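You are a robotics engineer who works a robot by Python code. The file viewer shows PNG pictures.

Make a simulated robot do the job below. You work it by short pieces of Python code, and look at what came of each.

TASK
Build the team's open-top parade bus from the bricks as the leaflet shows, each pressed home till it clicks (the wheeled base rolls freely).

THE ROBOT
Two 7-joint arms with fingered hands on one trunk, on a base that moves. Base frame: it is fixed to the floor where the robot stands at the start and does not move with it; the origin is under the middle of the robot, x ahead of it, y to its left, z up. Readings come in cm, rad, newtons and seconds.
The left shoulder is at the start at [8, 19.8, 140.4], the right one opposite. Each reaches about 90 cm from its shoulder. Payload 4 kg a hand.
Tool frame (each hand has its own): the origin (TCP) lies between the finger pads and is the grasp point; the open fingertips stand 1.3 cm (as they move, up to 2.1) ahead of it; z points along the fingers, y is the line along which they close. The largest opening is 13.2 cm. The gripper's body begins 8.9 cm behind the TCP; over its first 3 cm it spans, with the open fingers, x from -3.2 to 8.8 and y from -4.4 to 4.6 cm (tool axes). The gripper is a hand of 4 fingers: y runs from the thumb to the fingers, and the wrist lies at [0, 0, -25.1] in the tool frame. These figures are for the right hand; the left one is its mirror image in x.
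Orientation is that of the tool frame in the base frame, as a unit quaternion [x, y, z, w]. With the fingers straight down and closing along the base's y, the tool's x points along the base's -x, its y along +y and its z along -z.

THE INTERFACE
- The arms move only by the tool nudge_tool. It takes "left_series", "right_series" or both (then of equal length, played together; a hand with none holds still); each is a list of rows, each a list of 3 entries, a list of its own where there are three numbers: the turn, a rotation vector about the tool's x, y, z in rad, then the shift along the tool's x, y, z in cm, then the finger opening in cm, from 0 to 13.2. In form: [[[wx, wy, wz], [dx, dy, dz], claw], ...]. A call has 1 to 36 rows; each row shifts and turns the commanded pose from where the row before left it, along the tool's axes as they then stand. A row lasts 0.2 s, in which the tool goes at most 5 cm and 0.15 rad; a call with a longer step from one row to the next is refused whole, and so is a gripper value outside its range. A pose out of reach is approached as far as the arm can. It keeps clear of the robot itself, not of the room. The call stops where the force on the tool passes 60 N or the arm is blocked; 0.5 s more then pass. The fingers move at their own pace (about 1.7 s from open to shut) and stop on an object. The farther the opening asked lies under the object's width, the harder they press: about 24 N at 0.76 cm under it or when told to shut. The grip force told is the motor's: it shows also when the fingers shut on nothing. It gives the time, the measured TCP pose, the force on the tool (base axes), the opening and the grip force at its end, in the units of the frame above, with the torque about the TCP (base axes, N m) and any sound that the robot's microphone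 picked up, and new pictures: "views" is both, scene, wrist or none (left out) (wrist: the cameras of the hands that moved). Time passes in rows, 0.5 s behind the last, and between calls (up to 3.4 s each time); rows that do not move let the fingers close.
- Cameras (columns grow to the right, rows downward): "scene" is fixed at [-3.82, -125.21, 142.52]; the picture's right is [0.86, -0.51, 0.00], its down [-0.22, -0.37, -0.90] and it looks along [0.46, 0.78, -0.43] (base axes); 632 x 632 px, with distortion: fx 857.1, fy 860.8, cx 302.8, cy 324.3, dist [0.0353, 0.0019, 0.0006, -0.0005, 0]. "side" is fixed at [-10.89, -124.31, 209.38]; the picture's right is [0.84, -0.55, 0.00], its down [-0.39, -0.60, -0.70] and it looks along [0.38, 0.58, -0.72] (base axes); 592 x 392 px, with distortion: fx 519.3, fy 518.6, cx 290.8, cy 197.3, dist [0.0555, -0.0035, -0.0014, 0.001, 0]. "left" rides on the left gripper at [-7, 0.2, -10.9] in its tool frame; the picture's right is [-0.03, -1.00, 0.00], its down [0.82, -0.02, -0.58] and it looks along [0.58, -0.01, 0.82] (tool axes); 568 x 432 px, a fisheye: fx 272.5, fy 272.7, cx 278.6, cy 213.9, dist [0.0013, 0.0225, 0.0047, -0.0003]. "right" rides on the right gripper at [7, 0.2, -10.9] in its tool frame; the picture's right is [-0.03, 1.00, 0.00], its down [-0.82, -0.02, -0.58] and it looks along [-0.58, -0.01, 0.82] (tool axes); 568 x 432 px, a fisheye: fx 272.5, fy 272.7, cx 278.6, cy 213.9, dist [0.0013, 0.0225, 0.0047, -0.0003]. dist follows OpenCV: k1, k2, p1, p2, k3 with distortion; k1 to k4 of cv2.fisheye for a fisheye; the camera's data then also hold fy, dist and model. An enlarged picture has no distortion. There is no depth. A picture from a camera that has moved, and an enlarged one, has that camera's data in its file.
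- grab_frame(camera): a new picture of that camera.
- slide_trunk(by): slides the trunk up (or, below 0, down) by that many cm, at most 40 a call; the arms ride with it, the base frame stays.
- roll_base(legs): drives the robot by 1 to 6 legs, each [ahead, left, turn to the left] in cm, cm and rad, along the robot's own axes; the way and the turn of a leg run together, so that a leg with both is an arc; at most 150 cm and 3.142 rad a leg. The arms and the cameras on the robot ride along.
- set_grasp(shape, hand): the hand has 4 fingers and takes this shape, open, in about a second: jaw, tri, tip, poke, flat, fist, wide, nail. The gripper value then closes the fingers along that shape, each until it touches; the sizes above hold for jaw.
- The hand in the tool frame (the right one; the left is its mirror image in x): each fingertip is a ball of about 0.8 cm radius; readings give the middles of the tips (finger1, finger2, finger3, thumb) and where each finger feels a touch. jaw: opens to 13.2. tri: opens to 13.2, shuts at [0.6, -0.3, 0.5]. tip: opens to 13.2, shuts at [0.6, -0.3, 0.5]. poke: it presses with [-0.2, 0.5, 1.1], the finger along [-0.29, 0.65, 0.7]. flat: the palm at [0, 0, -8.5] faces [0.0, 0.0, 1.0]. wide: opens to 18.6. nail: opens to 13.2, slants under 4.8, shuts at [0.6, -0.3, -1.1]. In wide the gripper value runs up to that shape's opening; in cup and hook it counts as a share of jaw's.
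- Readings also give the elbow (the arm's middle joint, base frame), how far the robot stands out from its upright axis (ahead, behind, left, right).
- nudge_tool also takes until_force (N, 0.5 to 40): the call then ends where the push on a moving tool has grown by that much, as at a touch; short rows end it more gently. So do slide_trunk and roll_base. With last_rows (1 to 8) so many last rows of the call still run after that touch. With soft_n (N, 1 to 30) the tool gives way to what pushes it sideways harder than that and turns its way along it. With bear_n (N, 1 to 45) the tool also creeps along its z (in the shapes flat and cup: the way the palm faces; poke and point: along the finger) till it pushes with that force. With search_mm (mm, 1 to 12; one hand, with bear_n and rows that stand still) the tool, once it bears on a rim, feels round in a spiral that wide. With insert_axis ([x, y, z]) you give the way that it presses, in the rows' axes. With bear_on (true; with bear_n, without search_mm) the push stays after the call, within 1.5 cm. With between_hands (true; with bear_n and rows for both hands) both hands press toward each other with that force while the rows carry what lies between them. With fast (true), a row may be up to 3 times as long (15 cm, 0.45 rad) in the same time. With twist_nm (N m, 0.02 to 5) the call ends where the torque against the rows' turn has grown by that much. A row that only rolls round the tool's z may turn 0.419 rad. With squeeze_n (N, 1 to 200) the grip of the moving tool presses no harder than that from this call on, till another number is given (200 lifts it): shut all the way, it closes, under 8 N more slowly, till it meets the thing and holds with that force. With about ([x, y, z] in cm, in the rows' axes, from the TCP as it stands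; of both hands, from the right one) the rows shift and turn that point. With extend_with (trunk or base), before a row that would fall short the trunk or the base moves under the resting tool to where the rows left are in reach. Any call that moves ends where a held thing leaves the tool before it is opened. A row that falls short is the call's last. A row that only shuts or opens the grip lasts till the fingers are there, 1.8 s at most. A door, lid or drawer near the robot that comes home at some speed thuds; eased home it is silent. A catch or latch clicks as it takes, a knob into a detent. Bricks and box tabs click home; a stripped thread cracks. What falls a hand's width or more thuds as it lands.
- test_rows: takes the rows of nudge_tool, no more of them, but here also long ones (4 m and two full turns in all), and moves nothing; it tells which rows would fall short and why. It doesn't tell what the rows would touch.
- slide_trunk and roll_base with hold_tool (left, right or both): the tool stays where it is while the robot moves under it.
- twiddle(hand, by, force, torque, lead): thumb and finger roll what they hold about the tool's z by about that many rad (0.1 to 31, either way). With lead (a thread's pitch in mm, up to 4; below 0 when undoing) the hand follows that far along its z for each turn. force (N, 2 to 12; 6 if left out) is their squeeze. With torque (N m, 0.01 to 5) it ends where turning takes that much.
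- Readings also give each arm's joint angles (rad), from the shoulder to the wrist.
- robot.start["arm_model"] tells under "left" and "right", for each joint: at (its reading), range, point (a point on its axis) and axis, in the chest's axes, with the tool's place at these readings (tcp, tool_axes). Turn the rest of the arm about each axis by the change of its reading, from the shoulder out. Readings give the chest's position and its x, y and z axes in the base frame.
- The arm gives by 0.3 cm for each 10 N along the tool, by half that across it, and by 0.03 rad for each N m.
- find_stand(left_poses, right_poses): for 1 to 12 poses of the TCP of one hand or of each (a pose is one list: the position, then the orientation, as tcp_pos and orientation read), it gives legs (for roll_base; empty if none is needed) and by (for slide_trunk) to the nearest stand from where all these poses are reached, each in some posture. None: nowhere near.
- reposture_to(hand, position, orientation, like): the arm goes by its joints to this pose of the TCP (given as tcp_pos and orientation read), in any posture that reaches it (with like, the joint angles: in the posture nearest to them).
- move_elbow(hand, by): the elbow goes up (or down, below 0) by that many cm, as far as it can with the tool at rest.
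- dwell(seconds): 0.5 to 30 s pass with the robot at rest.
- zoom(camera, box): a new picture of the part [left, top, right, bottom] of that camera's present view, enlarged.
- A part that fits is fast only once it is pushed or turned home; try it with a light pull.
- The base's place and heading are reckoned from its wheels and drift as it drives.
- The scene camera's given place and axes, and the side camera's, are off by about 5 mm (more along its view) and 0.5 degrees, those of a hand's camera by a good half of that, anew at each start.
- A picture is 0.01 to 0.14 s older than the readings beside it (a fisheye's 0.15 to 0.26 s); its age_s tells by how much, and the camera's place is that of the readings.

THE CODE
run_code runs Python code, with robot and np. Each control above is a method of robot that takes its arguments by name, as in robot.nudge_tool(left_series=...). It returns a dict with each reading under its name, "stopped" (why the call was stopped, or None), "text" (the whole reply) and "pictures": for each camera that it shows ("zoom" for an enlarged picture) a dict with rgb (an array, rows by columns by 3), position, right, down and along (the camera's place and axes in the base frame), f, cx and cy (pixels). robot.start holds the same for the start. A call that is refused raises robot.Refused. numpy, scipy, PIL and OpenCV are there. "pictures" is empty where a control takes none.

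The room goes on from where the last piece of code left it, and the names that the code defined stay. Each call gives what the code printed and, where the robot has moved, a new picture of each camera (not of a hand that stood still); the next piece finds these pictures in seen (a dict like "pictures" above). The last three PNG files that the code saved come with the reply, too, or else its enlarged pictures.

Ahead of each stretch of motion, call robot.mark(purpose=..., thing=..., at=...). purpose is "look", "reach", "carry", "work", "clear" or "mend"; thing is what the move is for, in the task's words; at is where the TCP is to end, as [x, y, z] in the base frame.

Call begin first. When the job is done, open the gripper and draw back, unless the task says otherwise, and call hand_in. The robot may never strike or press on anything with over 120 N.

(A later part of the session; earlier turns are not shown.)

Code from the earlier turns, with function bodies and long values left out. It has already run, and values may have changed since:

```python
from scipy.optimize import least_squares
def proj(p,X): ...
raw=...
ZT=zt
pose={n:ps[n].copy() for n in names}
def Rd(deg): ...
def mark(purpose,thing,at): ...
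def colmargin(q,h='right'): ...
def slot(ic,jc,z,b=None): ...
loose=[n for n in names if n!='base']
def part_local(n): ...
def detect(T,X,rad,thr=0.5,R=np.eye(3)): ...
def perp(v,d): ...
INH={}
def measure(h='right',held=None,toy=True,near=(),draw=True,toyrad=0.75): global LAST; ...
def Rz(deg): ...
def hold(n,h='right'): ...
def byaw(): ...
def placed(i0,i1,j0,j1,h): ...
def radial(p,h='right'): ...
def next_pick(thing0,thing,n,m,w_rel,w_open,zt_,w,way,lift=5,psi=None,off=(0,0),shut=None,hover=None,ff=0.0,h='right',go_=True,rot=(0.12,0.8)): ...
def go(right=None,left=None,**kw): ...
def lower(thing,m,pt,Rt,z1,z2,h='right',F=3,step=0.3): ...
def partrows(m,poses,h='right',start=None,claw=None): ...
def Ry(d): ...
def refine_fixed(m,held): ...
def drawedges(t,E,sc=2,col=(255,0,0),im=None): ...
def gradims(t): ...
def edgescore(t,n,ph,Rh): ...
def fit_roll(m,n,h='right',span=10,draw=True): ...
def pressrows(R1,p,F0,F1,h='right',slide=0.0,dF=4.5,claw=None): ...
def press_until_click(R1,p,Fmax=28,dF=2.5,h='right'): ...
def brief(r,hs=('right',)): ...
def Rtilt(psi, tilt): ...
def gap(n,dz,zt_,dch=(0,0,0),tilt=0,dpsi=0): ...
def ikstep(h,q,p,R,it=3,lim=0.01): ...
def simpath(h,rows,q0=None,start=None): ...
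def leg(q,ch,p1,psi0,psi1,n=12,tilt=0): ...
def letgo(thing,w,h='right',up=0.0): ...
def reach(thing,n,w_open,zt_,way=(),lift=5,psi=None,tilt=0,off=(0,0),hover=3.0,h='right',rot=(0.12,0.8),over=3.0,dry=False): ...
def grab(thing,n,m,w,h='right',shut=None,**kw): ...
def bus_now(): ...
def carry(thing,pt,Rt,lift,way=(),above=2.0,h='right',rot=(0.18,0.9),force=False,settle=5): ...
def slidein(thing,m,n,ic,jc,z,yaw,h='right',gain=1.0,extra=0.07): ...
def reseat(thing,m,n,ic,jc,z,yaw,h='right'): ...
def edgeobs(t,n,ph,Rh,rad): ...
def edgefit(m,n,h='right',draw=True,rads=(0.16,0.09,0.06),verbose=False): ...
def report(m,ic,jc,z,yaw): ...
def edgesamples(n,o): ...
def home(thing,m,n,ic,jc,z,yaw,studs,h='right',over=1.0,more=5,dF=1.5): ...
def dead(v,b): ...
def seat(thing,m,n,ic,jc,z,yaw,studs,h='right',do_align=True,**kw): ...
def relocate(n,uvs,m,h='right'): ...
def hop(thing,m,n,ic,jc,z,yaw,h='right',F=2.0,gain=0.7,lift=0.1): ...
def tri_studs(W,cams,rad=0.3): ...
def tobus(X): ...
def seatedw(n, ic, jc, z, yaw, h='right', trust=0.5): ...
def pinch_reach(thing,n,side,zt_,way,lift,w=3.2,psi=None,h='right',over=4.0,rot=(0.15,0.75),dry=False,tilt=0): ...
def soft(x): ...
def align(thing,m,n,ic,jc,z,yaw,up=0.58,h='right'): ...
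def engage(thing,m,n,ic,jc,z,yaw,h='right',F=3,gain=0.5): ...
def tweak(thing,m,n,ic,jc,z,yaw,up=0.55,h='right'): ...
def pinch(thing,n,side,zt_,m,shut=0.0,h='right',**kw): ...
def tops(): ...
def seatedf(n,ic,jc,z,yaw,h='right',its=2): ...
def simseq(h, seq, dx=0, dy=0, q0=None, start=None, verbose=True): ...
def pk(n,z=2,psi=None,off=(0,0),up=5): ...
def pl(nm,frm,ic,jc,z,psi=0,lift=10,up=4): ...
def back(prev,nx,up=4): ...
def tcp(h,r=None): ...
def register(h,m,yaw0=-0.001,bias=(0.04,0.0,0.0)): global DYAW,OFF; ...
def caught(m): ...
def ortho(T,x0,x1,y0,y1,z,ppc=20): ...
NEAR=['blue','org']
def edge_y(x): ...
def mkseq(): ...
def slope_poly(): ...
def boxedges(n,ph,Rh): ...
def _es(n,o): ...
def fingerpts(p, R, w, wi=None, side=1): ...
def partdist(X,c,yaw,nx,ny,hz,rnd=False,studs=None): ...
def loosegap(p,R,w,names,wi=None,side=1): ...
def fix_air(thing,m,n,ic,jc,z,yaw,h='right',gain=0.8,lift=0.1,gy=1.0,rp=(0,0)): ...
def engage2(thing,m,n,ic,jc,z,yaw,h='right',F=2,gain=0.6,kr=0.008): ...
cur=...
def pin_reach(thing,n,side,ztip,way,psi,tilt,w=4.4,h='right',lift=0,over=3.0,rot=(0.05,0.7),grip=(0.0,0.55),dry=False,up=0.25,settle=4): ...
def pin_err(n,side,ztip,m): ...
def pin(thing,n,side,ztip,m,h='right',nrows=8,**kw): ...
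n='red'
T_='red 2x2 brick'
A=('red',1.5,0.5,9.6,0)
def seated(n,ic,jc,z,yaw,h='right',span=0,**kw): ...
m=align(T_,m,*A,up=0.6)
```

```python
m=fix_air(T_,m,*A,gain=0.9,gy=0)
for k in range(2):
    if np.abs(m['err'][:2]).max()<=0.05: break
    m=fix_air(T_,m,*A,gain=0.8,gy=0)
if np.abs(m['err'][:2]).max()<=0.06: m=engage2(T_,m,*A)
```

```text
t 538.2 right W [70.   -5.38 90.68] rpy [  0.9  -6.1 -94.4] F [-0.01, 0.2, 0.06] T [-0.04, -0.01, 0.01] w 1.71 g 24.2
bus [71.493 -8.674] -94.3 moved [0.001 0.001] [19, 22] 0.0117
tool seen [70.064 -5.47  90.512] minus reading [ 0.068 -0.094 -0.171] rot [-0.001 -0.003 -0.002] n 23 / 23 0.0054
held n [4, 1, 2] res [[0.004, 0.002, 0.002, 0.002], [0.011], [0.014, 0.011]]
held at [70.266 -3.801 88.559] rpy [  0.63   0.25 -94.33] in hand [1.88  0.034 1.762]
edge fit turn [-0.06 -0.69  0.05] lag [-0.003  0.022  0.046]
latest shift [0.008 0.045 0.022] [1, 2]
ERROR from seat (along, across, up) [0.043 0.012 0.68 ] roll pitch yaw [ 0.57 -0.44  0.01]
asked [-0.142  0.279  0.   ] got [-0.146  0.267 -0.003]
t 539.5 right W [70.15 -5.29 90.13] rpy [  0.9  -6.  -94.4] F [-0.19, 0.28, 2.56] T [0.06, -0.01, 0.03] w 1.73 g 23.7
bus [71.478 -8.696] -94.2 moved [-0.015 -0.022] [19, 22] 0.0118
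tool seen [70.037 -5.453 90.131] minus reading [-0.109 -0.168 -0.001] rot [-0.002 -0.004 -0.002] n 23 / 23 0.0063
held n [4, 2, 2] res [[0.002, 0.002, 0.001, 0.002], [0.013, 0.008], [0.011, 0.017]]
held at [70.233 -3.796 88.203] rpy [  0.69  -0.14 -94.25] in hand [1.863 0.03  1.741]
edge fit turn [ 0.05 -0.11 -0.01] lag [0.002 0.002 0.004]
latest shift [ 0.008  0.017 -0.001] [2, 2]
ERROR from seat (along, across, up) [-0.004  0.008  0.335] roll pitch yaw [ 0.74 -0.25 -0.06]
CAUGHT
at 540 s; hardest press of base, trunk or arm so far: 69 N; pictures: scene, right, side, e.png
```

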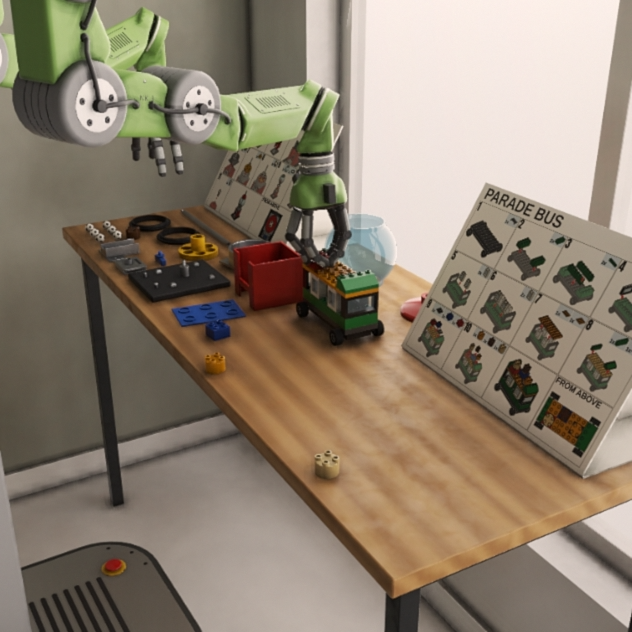

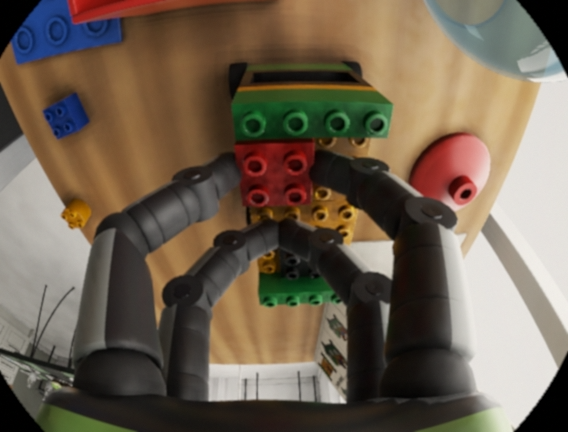

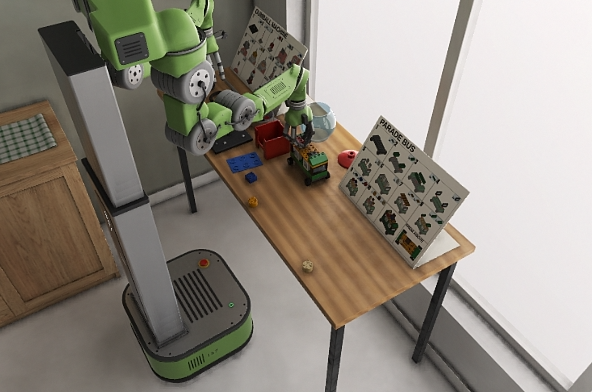

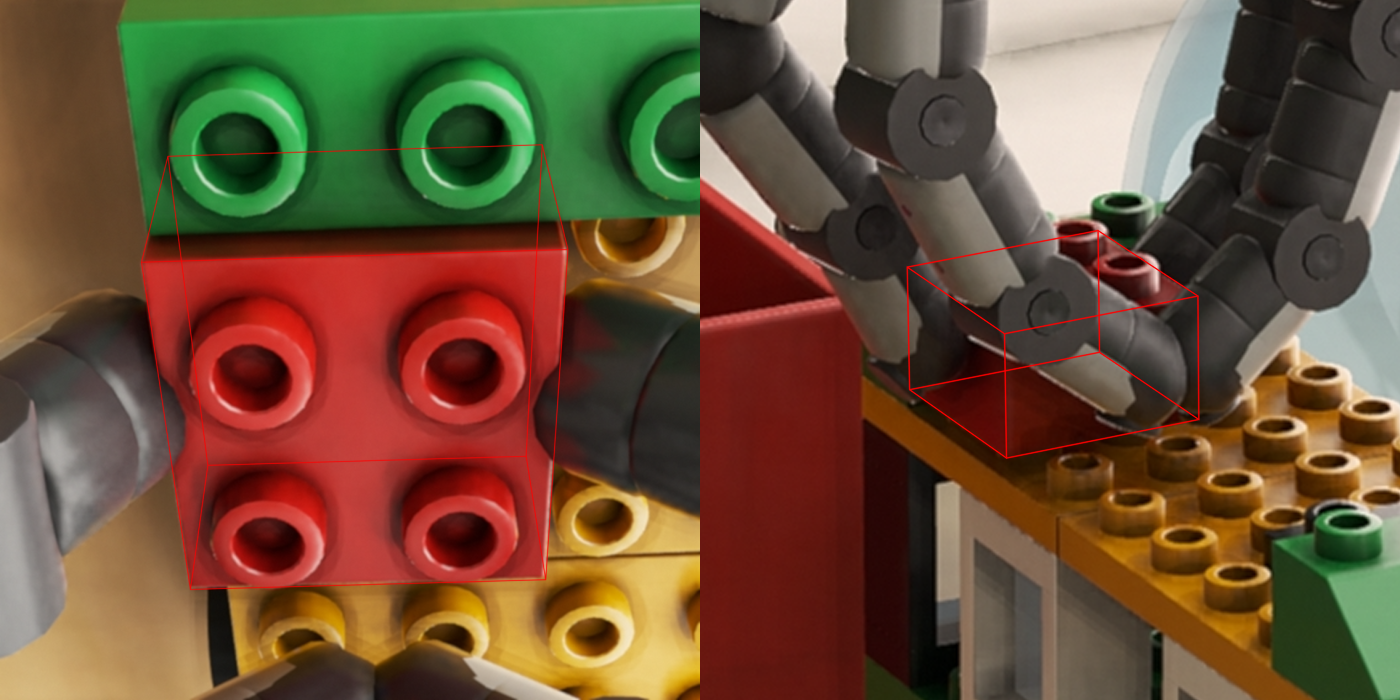

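```python
m=home(T_,m,*A,4,over=1.5,more=7,dF=1.8); print(cur['right_fingertips'],cur.get('right_touch'))
```

```text
t 541.2 right W [69.97 -5.13 89.75] rpy [  1.1  -5.7 -94.4] F [-0.19, -0.03, 10.47] T [0.14, -0.03, 0.0] w 1.73 g 24.0
t 541.9 right W [70.14 -5.3  89.79] rpy [  1.1  -5.7 -94.4] F [-1.01, -0.29, 11.69] T [0.24, 0.02, 0.05] w 1.73 g 24.2
t 542.6 right W [70.17 -5.2  89.62] rpy [  1.2  -5.6 -94.4] F [-0.6, 0.17, 14.73] T [0.26, 0.0, 0.05] w 1.73 g 24.0
t 543.3 right W [70.17 -5.2  89.6 ] rpy [  1.2  -5.6 -94.4] F [-0.83, -0.23, 15.4] T [0.26, 0.05, 0.03] w 1.73 g 24.5
t 544.0 right W [70.07 -5.25 89.68] rpy [  1.4  -5.3 -94.5] F [0.19, -0.05, 17.92] T [0.29, 0.06, 0.02] w 1.74 g 24.3
bus [71.483 -8.607] -94.18 moved [0.005 0.089] [18, 21] 0.0134
tool seen [70.049 -5.375 89.648] minus reading [-0.017 -0.129 -0.034] rot [-0.002 -0.002 -0.002] n 24 / 24 0.0049
held n [4, 2, 2] res [[0.003, 0.003, 0.0, 0.003], [0.016, 0.016], [0.016, 0.015]]
held at [70.241 -3.707 87.879] rpy [  1.09   0.12 -94.16] in hand [1.838 0.017 1.604]
edge fit turn [-0.31 -0.36 -0.09] lag [0.013 0.001 0.006]
latest shift [ 0.014  0.015 -0.006] [2, 2]
ERROR from seat (along, across, up) [0.004 0.006 0.016] roll pitch yaw [ 0.78 -0.24 -0.08]
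NO CLICK
[[1.78, 2.09, 0.37], [-1.85, 0.58, 0.33], [-1.83, -0.45, 0.41], [1.96, -1.88, 0.35]] [[1.8, 1.68, 0.38], None, None, [1.94, -1.44, 0.48]]
at 544 s; hardest press of base, trunk or arm so far: 69 N; pictures: scene, right, side, e.png
```

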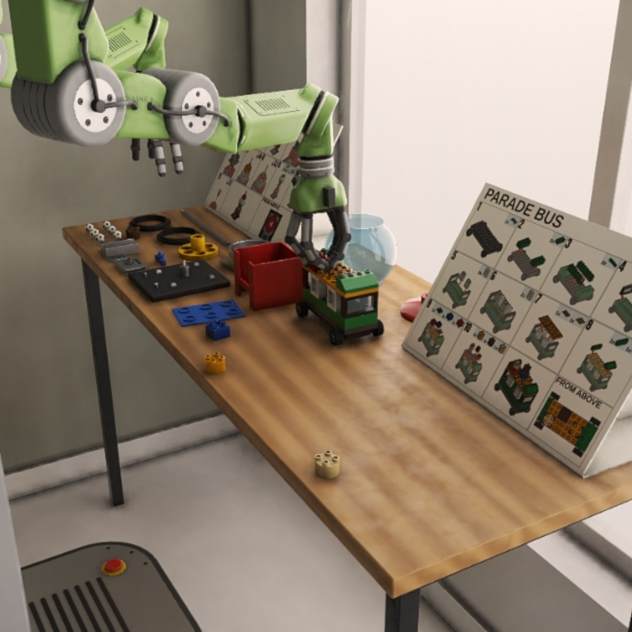

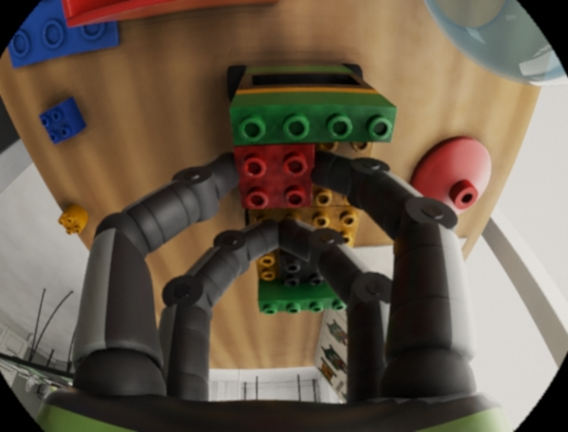

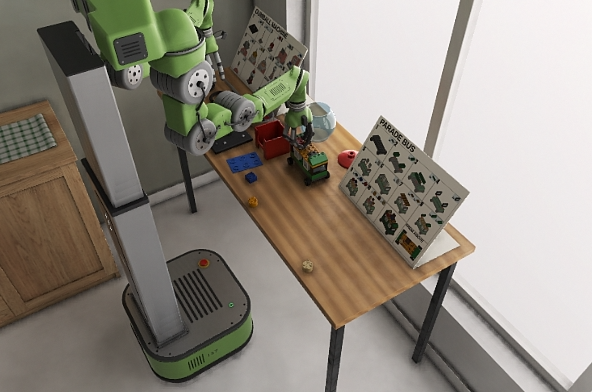

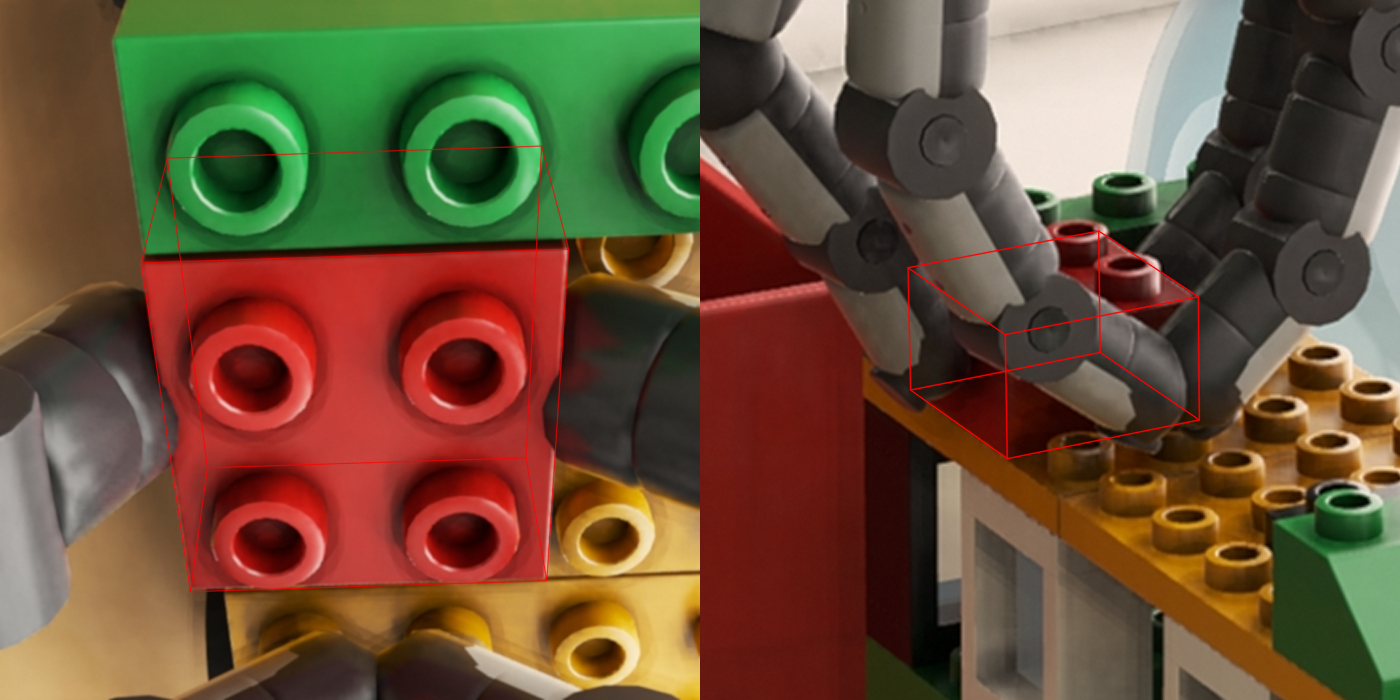

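```python
rows=[[[0.016,0,0],[0,0,0.0],0.0]]*2
mark('work',T_,m['p']); go(right=rows+hold(3))
if 'click' not in cur['text']: print(press_until_click(m['R'],m['p'],20,dF=1.5))
m=seated(*A); print(cur['right_fingertips'],cur.get('right_touch'))
```

```text
t 545.1 right W [70.07 -5.29 89.65] rpy [ -0.6  -5.4 -94.8] F [0.96, 0.15, 16.61] T [0.25, -0.05, 0.04] w 1.78 g 24.0
  > heard: click
bus [71.48  -8.648] -94.19 moved [-0.003 -0.041] [19, 19] 0.0126
tool seen [70.019 -5.409 89.603] minus reading [-0.047 -0.123 -0.049] rot [-0.001 -0.002  0.   ] n 24 / 24 0.0059
held n [4, 2, 2] res [[0.004, 0.003, 0.003, 0.003], [0.011, 0.009], [0.016, 0.017]]
held at [70.238 -3.742 87.857] rpy [  0.01   0.12 -94.15] in hand [1.837 0.09  1.578]
edge fit turn [ 0.02 -0.86  0.01] lag [ 0.013 -0.005 -0.006]
latest shift [ 0.009  0.002 -0.016] [2, 2]
ERROR from seat (along, across, up) [ 0.011  0.012 -0.012] roll pitch yaw [ 0.03 -0.74  0.05]
[[1.78, 2.09, 0.37], [-1.85, 0.58, 0.33], [-1.83, -0.45, 0.41], [1.85, -1.85, 0.41]] [[1.82, 1.69, 0.33], None, None, [1.89, -1.53, 0.37]]
at 545 s; hardest press of base, trunk or arm so far: 69 N; pictures: scene, side, e.png
```

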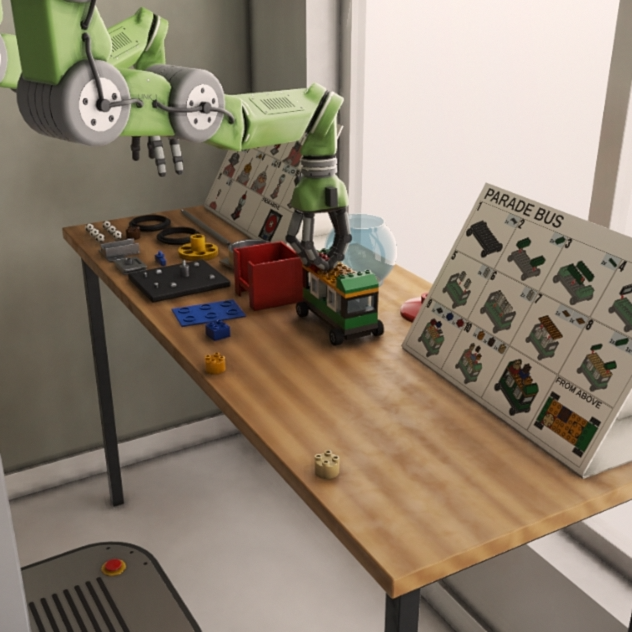

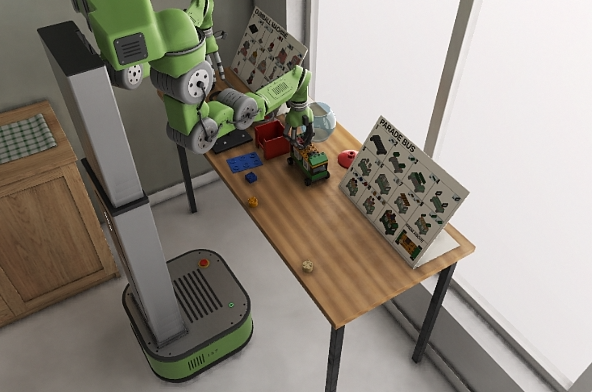

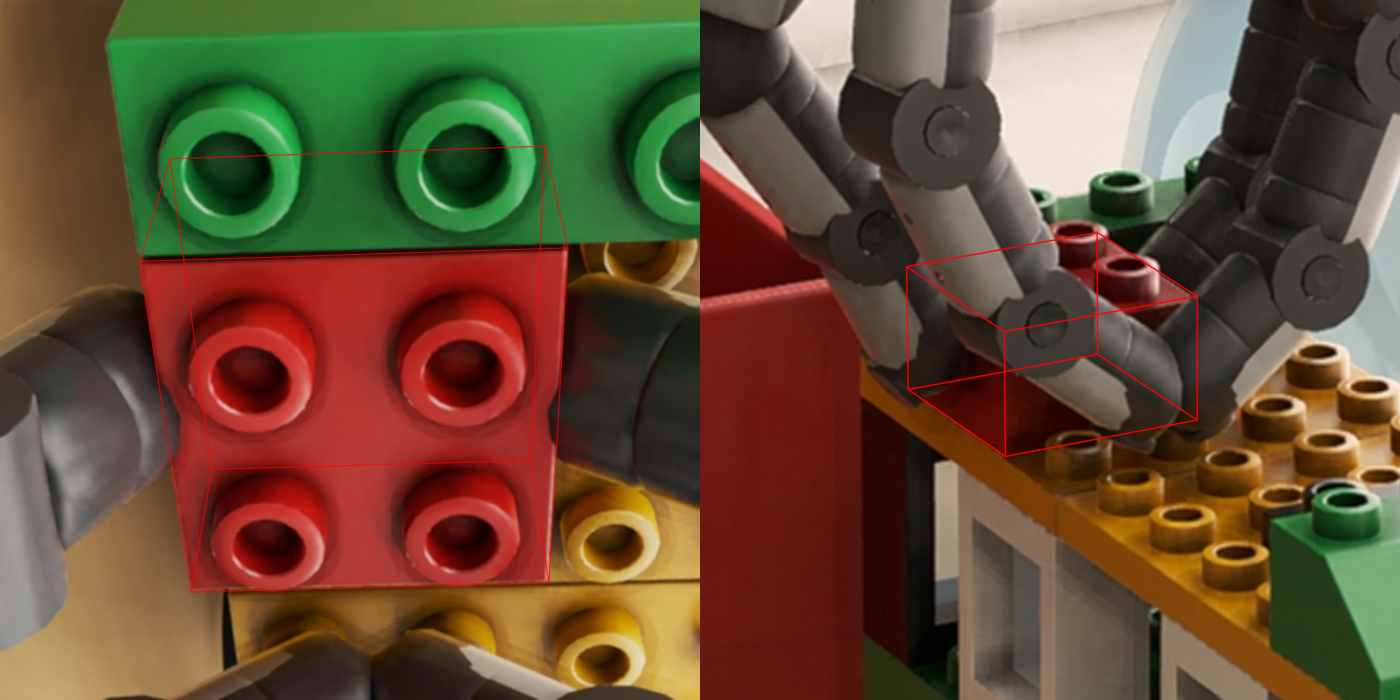

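```python
letgo(T_,3.9); placed(1,2,0,1,1.92); INH.pop('right',None); print(cur['right_fingertips'],cur.get('right_touch'))
ONBUS={'roof':(4.5,1.5,8.96,10,4,0.64,False),'g14':(0,1.5,9.6,1,4,1.92,False),'slopetop':(8,1.5,9.6,1,4,1.92,False),'blk':(6.5,1.5,9.6,2,2,0.64,False),'red':(1.5,0.5,9.6,2,2,1.92,False)}
LATER={'blue':(3.5,2.5,9.6,2,2,1.92,False),'org':(6.5,1.5,10.24,2,2,1.92,True),'tan':(1.5,0.5,11.52,2,2,1.92,True),'brown':(3.5,2.5,11.52,2,2,1.92,True)}
def busgap(p,R,w,wi=None,side=1,extra=()):
    X,r=fingerpts(p,R,w,wi,side); out={}
    for k,(ic,jc,z,nx,ny,hz,rnd) in list(ONBUS.items())+[(k,LATER[k]) for k in extra]:
        g_=float((partdist(X,slot(ic,jc,z),byaw(),nx,ny,hz,rnd)-r).min())
        if g_<1.0: out[k]=round(g_,2)
    return out
for tl in(10,14,17):
    R=Rtilt(byaw(),tl); p=slot(3.5,2.5,9.6+1.25)-R@np.array([1.8,0,0.4]); print('blue',tl,busgap(p,R,2.5,-0.6),busgap(p,R,4.0))
for tl in(18,22,26):
    R=Rtilt(byaw(),tl); p=slot(6.5,1.5,10.24+1.25)-R@np.array([1.8,0,0.4]); print('org',tl,busgap(p,R,2.5,-0.6,extra=['blue']),busgap(p,R,4.0,extra=['blue']))
for ps in(-90,-45,0,45,90,135):
    R=Rd(byaw()+ps); p=slot(1.5,0.5,11.52+1.65); print('tan',ps,busgap(p,R,1.0,extra=['blue','org']),busgap(p,R,3.0,extra=['blue','org']))
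for ps in(-45,0,30,45,60,90,135):
    R=Rd(byaw()+ps); p=slot(3.5,2.5,11.52+1.65); print('brown',ps,busgap(p,R,1.0,extra=['org','tan']),busgap(p,R,3.0,extra=['org','tan']))
```

```text
t 547.0 right W [70.05 -5.2  89.76] rpy [ -1.1  -6.  -94.7] F [-0.2, -0.1, 0.3] T [0.04, 0.0, -0.01] w 4.19 g 0.1
[[1.77, 3.28, 0.46], [-1.79, 2.65, 0.43], [-1.82, -2.69, 0.46], [1.81, -2.84, 0.47]] None
blue 10 {'roof': -0.07, 'blk': -0.19, 'red': 0.58} {'roof': 0.0, 'blk': -0.17, 'red': 0.59}
blue 14 {'roof': -0.09, 'blk': 0.06, 'red': 0.51} {'roof': 0.0, 'blk': 0.07, 'red': 0.51}
blue 17 {'roof': -0.11, 'blk': 0.25, 'red': 0.45} {'roof': -0.01, 'blk': 0.26, 'red': 0.46}
org 18 {'roof': 0.49, 'slopetop': 0.0, 'blk': 0.4} {'roof': 0.53, 'slopetop': 0.03, 'blk': 0.85}
org 22 {'roof': 0.5, 'slopetop': 0.14, 'blk': 0.39} {'roof': 0.53, 'slopetop': 0.16, 'blk': 0.85}
org 26 {'roof': 0.52, 'slopetop': 0.3, 'blk': 0.39} {'roof': 0.54, 'slopetop': 0.32, 'blk': 0.85}
tan -90 {'g14': 0.23, 'red': 0.14, 'blue': 0.23} {'g14': -0.16, 'red': 0.54, 'blue': -0.16}
tan -45 {'g14': -0.19, 'red': 0.39} {'g14': -0.11, 'red': 0.92, 'blue': 0.88}
tan 0 {'g14': -0.04, 'red': 0.14, 'blue': 0.23} {'g14': -0.16, 'red': 0.54, 'blue': -0.16}
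tan 45 {'g14': -0.19, 'red': 0.39, 'blue': 0.88} {'g14': -0.11, 'red': 0.92}
tan 90 {'g14': 0.23, 'red': 0.14, 'blue': 0.23} {'g14': -0.16, 'red': 0.54, 'blue': -0.16}
tan 135 {'g14': -0.19, 'red': 0.39} {'g14': -0.11, 'red': 0.92, 'blue': 0.88}
brown -45 {'org': 0.43, 'tan': 0.11} {'red': 0.88, 'org': 0.28, 'tan': -0.29}
brown 0 {'red': 0.23, 'org': 0.68, 'tan': -0.78} {'red': -0.16, 'org': 0.75, 'tan': -0.85}
brown 30 {'red': 0.45, 'org': 0.31, 'tan': 0.15} {'red': 0.84, 'org': -0.07, 'tan': 0.39}
brown 45 {'red': 0.88, 'org': 0.3, 'tan': 0.6} {'org': -0.26}
brown 60 {'red': 0.45, 'org': 0.58, 'tan': 0.15} {'red': 0.84, 'org': 0.06, 'tan': 0.39}
brown 90 {'red': 0.23, 'org': 0.7, 'tan': -0.78} {'red': -0.16, 'org': 0.18, 'tan': -0.85}
brown 135 {'org': 0.43, 'tan': 0.11} {'red': 0.88, 'org': 0.28, 'tan': -0.29}
at 547 s; hardest press of base, trunk or arm so far: 69 N; pictures: scene, right, side
```

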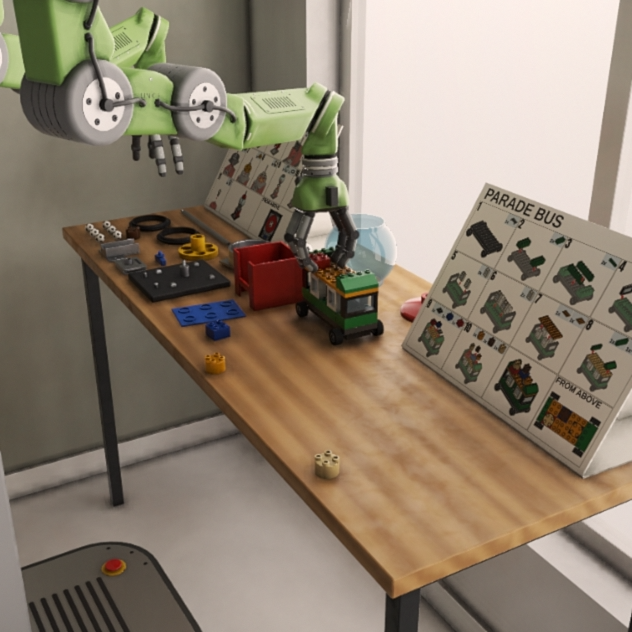

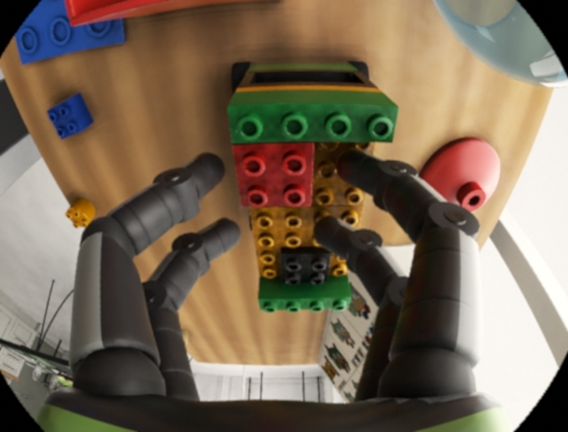

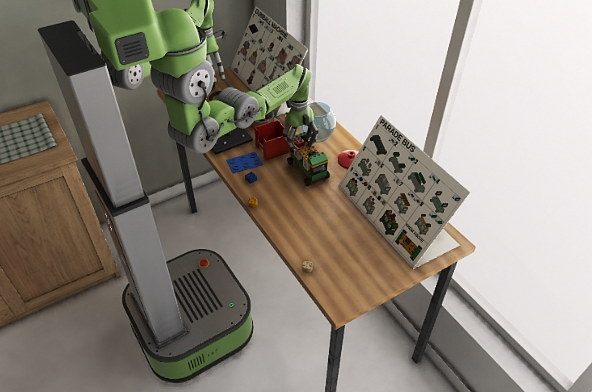

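```python
n='blue'; T_='blue 2x2 brick'
if pin_reach(T_,n,+1,1.42,[np.array([57,-4,ZT+16])],np.degrees(pose[n][2]),16,lift=5.0,rot=(0.25,0.8),grip=(0.3,0.6),over=4.5):
    m=measure('right',None,True,['org','blue']); print(pin_err(n,1,1.42,m))
```

```text
15 rows; column gap 7.8 joint margin 0.02 3 every row is in reach
t 550.1 right W [51.52 -2.97 81.01] rpy [  0.1 -16.1 -86.1] F [0.24, -0.27, -0.08] T [-0.02, 0.02, 0.03] w 4.42 g 0.1
gap 10.5 [-0.744, -0.572, 1.374, 0.496, 0.332, -1.777, 1.264]
bus [71.487 -8.559] -94.22 moved [0.007 0.089] [28, 33] 0.0131
tool seen [51.498 -3.248 81.018] minus reading [-0.018 -0.275  0.006] rot [ 0.002 -0.001 -0.001] n 5 / 5 0.0014
[0.45  0.004 0.267]
at 550 s; hardest press of base, trunk or arm so far: 69 N; pictures: scene, right, side, m.png
```

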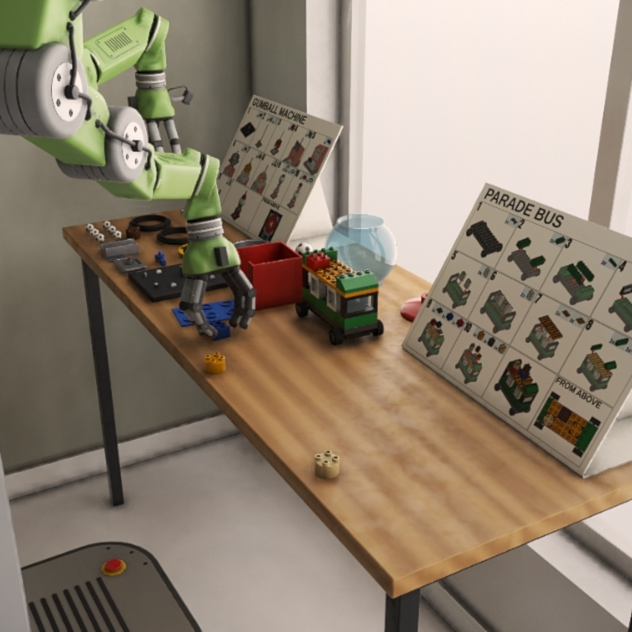

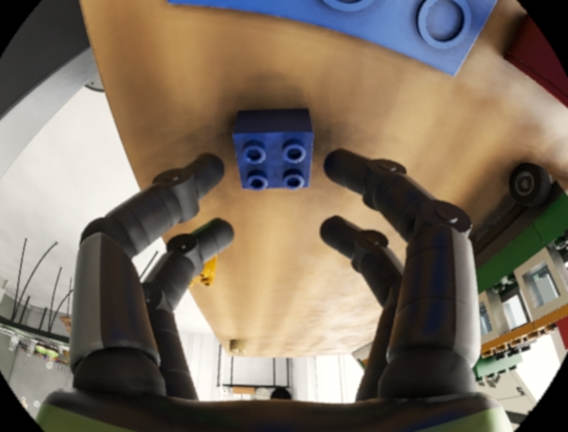

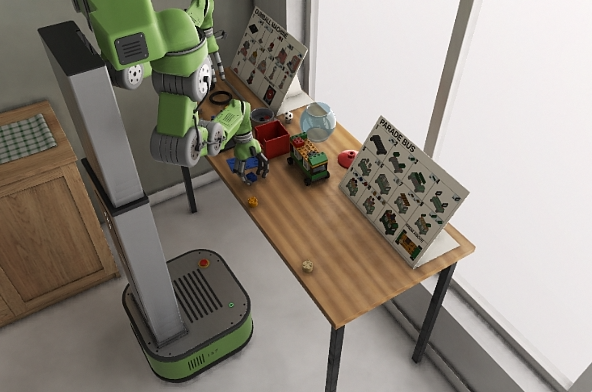

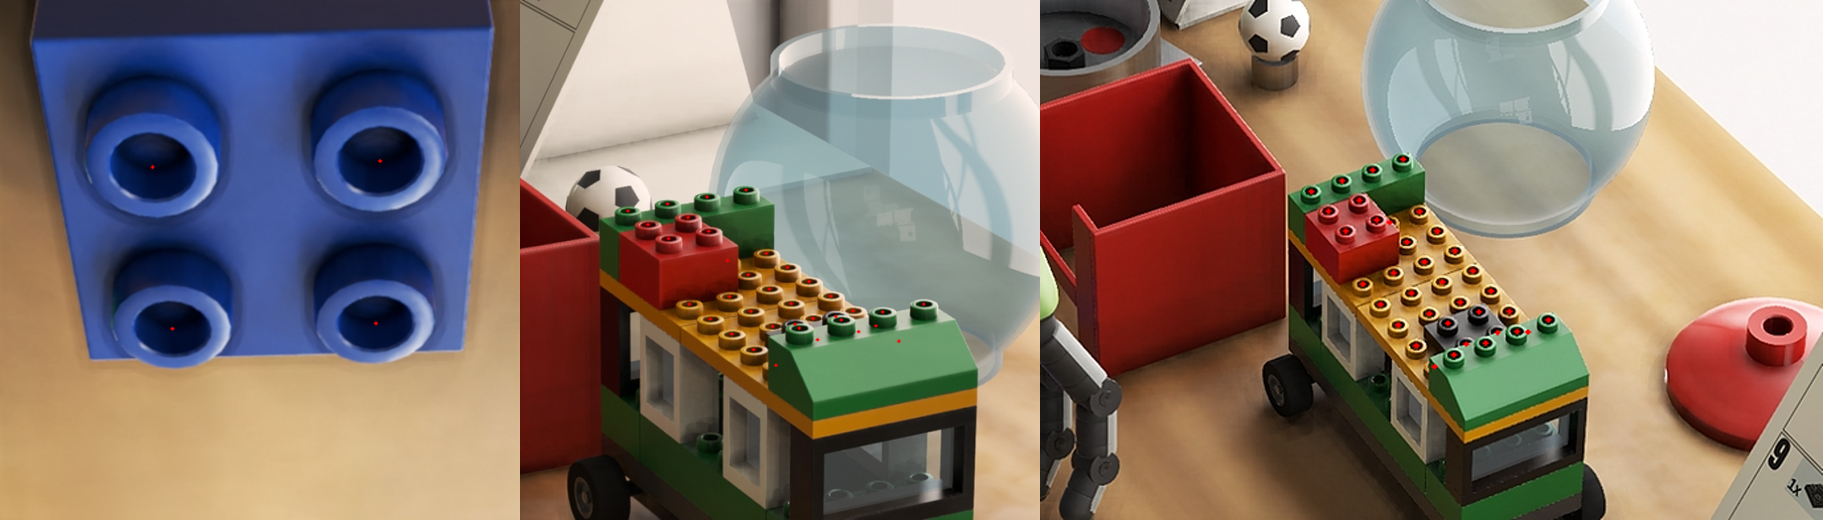

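```python
pin(T_,n,+1,1.45,m)
m=measure('right','blue',False,['org'],draw=False)
A=('blue',3.5,2.5,9.6,0)
if cur['right_grasp_force']>20 and carry(T_,slot(3.5+0.2,2.5+0.1,9.6+1.1),Rz(byaw()),9,way=[np.array([60,-7,ZT+17.5])],above=3.5,settle=8,rot=(0.15,0.8)):
    m=seated(*A)
```

```text
shift [0.442 0.004 0.238]
t 553.3 right W [51.4  -2.83 80.67] rpy [ -0.  -16.1 -86.1] F [0.01, 0.05, 0.43] T [-0.01, 0.01, 0.02] w 1.79 g 23.7
[[1.78, 2.08, 0.44], [-1.72, 0.59, 0.41], [-1.82, -0.4, 0.4], [1.77, -1.96, 0.45]] [[1.86, 1.57, 0.42], None, None, [1.79, -1.61, 0.4]]
Traceback (most recent call last):
  File "code238", line 2, in <module>
    m=measure('right','blue',False,['org'],draw=False)
  File "code40", line 54, in measure
    Tc=[corr(t,z[:3],z[3:]) for t in T]; d=detect(Tc,X,rd); D=np.array([x[1] for x in d])@Rot.from_rotvec(z[3:]).as_matrix(); XX=X[[x[0] for x in d]]
                                                              ~~~~~~~~~~~~~~~~~~~~~~~~~~~^~~~~~~~~~~~~~~~~~~~~~~~~~~~~~~~~~~
ValueError: matmul: Input operand 1 has a mismatch in its core dimension 0, with gufunc signature (n?,k),(k,m?)->(n?,m?) (size 3 is different from 0)
at 553 s; hardest press of base, trunk or arm so far: 69 N; pictures: scene, right, side, 2085_zoom.png, 2086_zoom.png
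```

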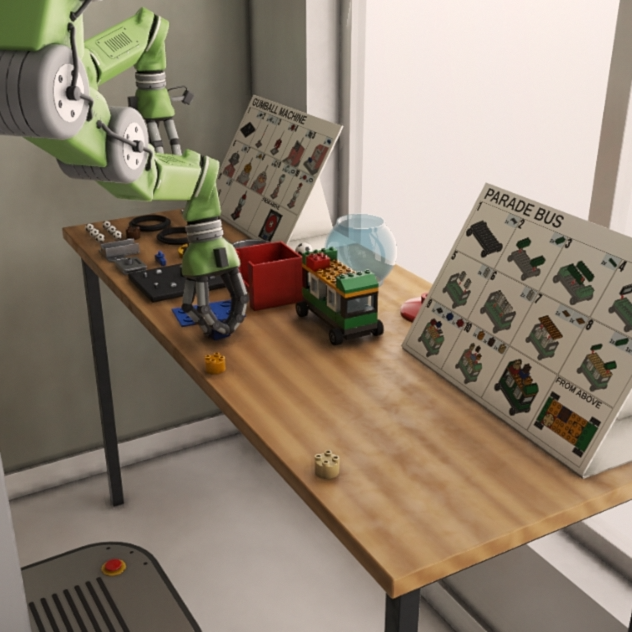

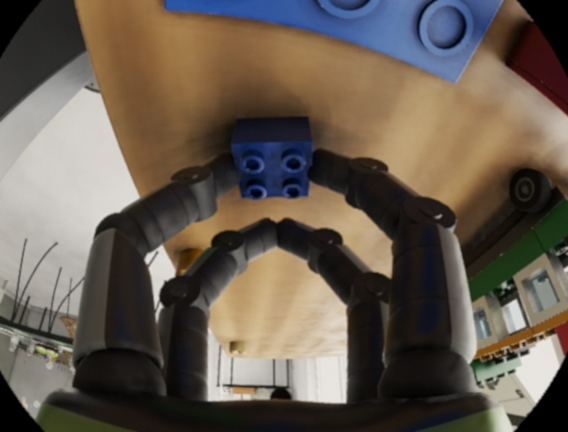

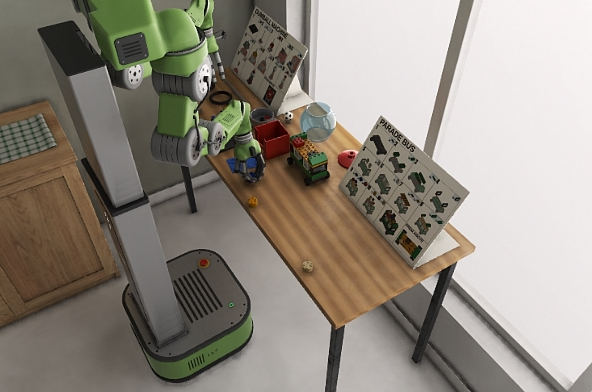

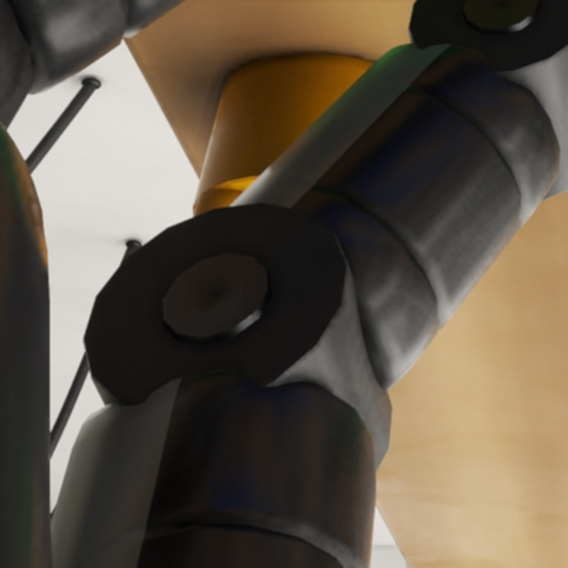

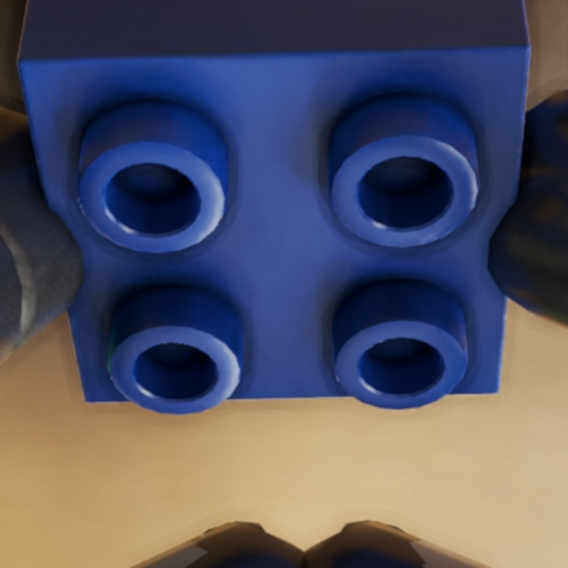

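```python
A=('blue',3.5,2.5,9.6,0)
if carry(T_,slot(3.5+0.2,2.5+0.1,9.6+1.1),Rz(byaw()),9,way=[np.array([60,-7,ZT+17.5])],above=3.5,settle=8,rot=(0.15,0.8)):
    m=seated(*A)
```

```text
19 rows; column gap 7.9 joint margin 0.02 3 every row is in reach
t 557.2 right W [73.24 -8.89 91.43] rpy [  0.4 -16.2 -94.2] F [0.11, 0.08, -0.13] T [0.0, 0.04, 0.0] w 1.8 g 24.1
bus [71.489 -8.566] -94.24 moved [ 0.002 -0.006] [23, 20] 0.0103
tool seen [73.247 -9.078 91.415] minus reading [ 0.006 -0.185 -0.018] rot [-0.002 -0.003  0.   ] n 22 / 22 0.004
held n [4, 2] res [[0.003, 0.001, 0.002, 0.001], [0.013, 0.021]]
held at [73.392 -7.256 89.086] rpy [  0.04  -0.13 -93.98] in hand [ 2.406 -0.004  1.724]
edge fit turn [ 0.51  0.17 -0.19] lag [-0.014  0.005  0.107]
latest shift [0.004 0.048 0.062] [2]
ERROR from seat (along, across, up) [0.159 0.195 1.23 ] roll pitch yaw [0.55 0.03 0.06]
at 557 s; hardest press of base, trunk or arm so far: 69 N; pictures: scene, right, side, e.png
```

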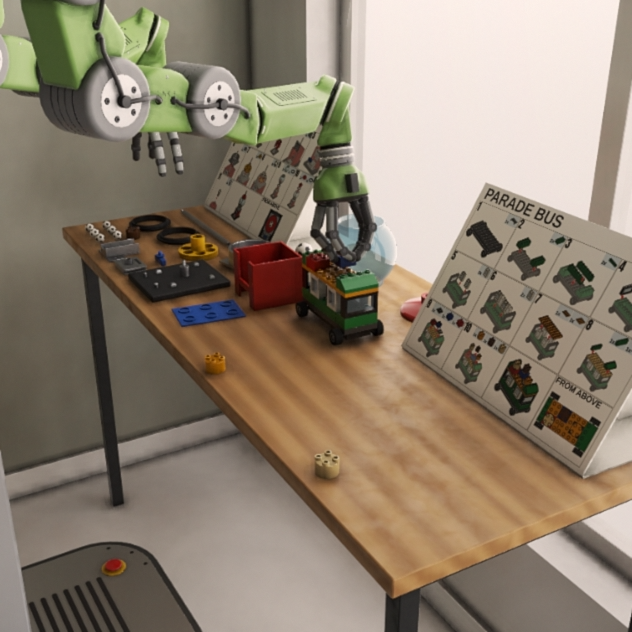

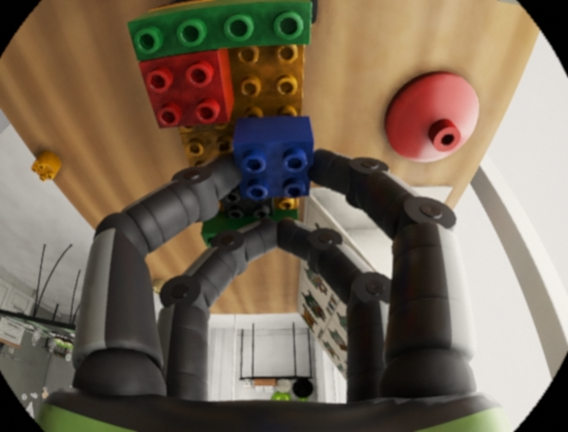

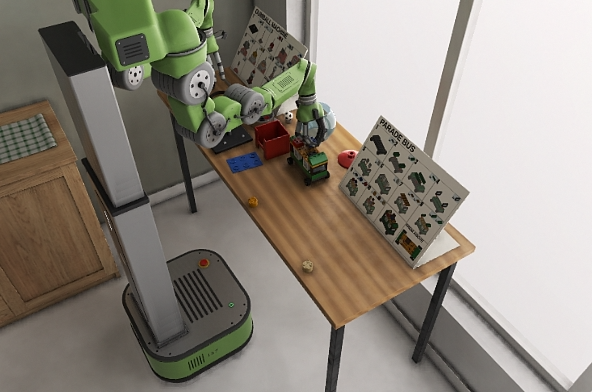

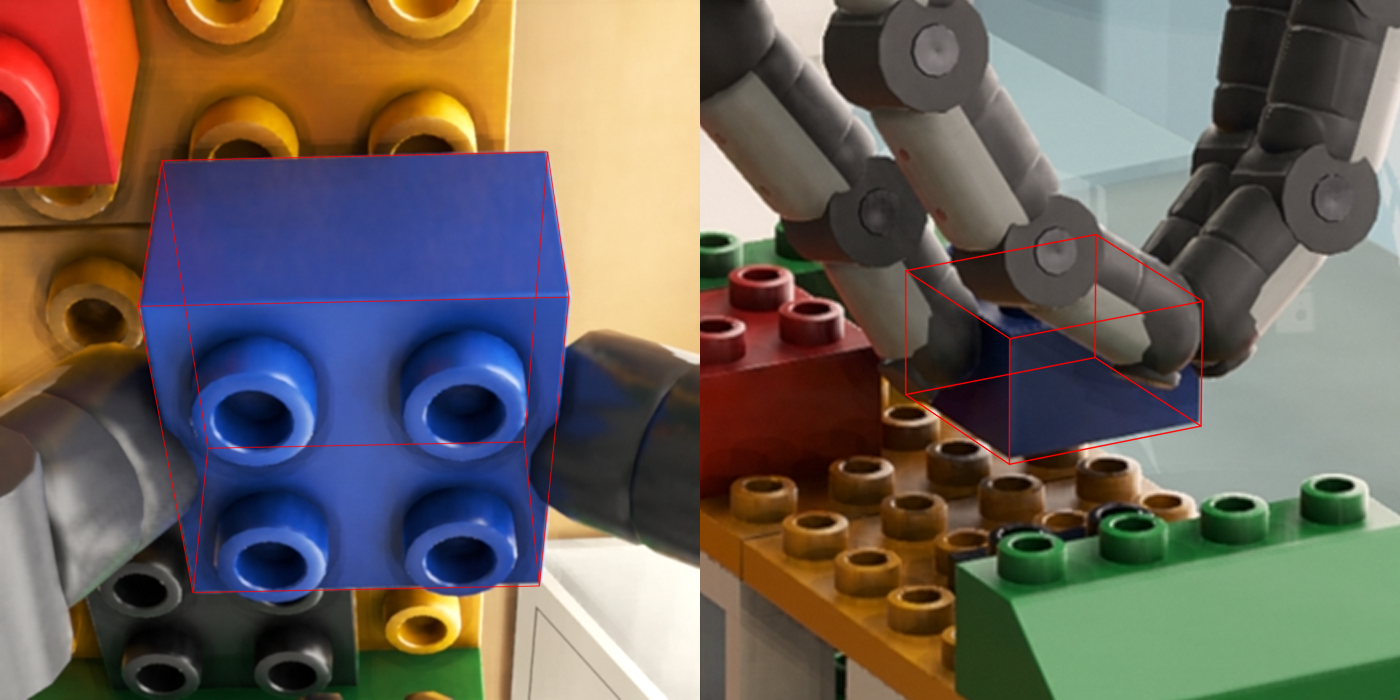

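```python
def depthfix(m,n,edges=True,verbose=True):
    Lh=part_local(n); ph,Rh=m['ph'].copy(),m['Rh']; c=Rh@Lh.mean(0)+ph; ray=c-m['cam']['position']; ray/=np.linalg.norm(ray); t=np.zeros(4)
    for rad in(0.2,0.1,0.07):
        p0=ph+t[0]*ray+t[1:]
        EO=[edgeobs(T,n,p0,Rh,rad) for T in m['Tf']] if edges else []
        SO=[(T['position'],detect([T],Lh@Rh.T+p0,0.25,0.5)) for T in m['Tf']]; SO=[o for o in SO if o[1]]
        def f(t):
            p=ph+t[0]*ray+t[1:]; r=[((proj(T,L@Rh.T+p)-Q)*nr).sum(1)/ppc/0.04 for T,(L,Q,nr,ppc,I) in zip(m['Tf'],EO) if len(L)]
            r+=[perp(Lh[[k for k,_,_ in d]]@Rh.T+p-o,np.array([x[1] for x in d])).ravel()/0.015 for o,d in SO]
            return np.concatenate(r+[t[:1]/0.15,t[1:]/0.006])
        t=least_squares(f,t,loss='soft_l1').x
    d=t[0]*ray+t[1:]; m['ph']=ph+d
    if verbose: print('depth fix',t.round(3),[len(e_[0]) for e_ in EO],[len(d_) for _,d_ in SO])
    return m
def seated(n,ic,jc,z,yaw,h='right',span=0,**kw):
    ed=n in('slope','red','blue'); kw.setdefault('draw',not ed)
    m=measure(h,n,near=[k for k in NEAR if k!=n and k in loose],**kw)
    if ed: m=edgefit(m,n,h)
    m=depthfix(m,n,edges=ed); INH[h]=(m['R'].T@(m['ph']-m['p']),INH[h][1])
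    return report(m,ic,jc,z,yaw)
m=seated(*A)
```

```text
bus [71.489 -8.565] -94.24 moved [0. 0.] [23, 20] 0.0105
tool seen [73.247 -9.077 91.414] minus reading [ 0.006 -0.185 -0.018] rot [-0.002 -0.003  0.   ] n 22 / 22 0.0037
held n [4, 2] res [[0.003, 0.001, 0.001, 0.001], [0.015, 0.022]]
held at [73.394 -7.256 89.086] rpy [  0.04  -0.15 -93.99] in hand [ 2.405 -0.003  1.723]
edge fit turn [ 0.37  0.17 -0.24] lag [-0.01   0.005  0.103]
depth fix [-0.086  0.004 -0.004  0.004] [134, 119] [2]
ERROR from seat (along, across, up) [0.15  0.196 1.235] roll pitch yaw [0.41 0.03 0.01]
at 557 s; hardest press of base, trunk or arm so far: 69 N; pictures: e.png
```

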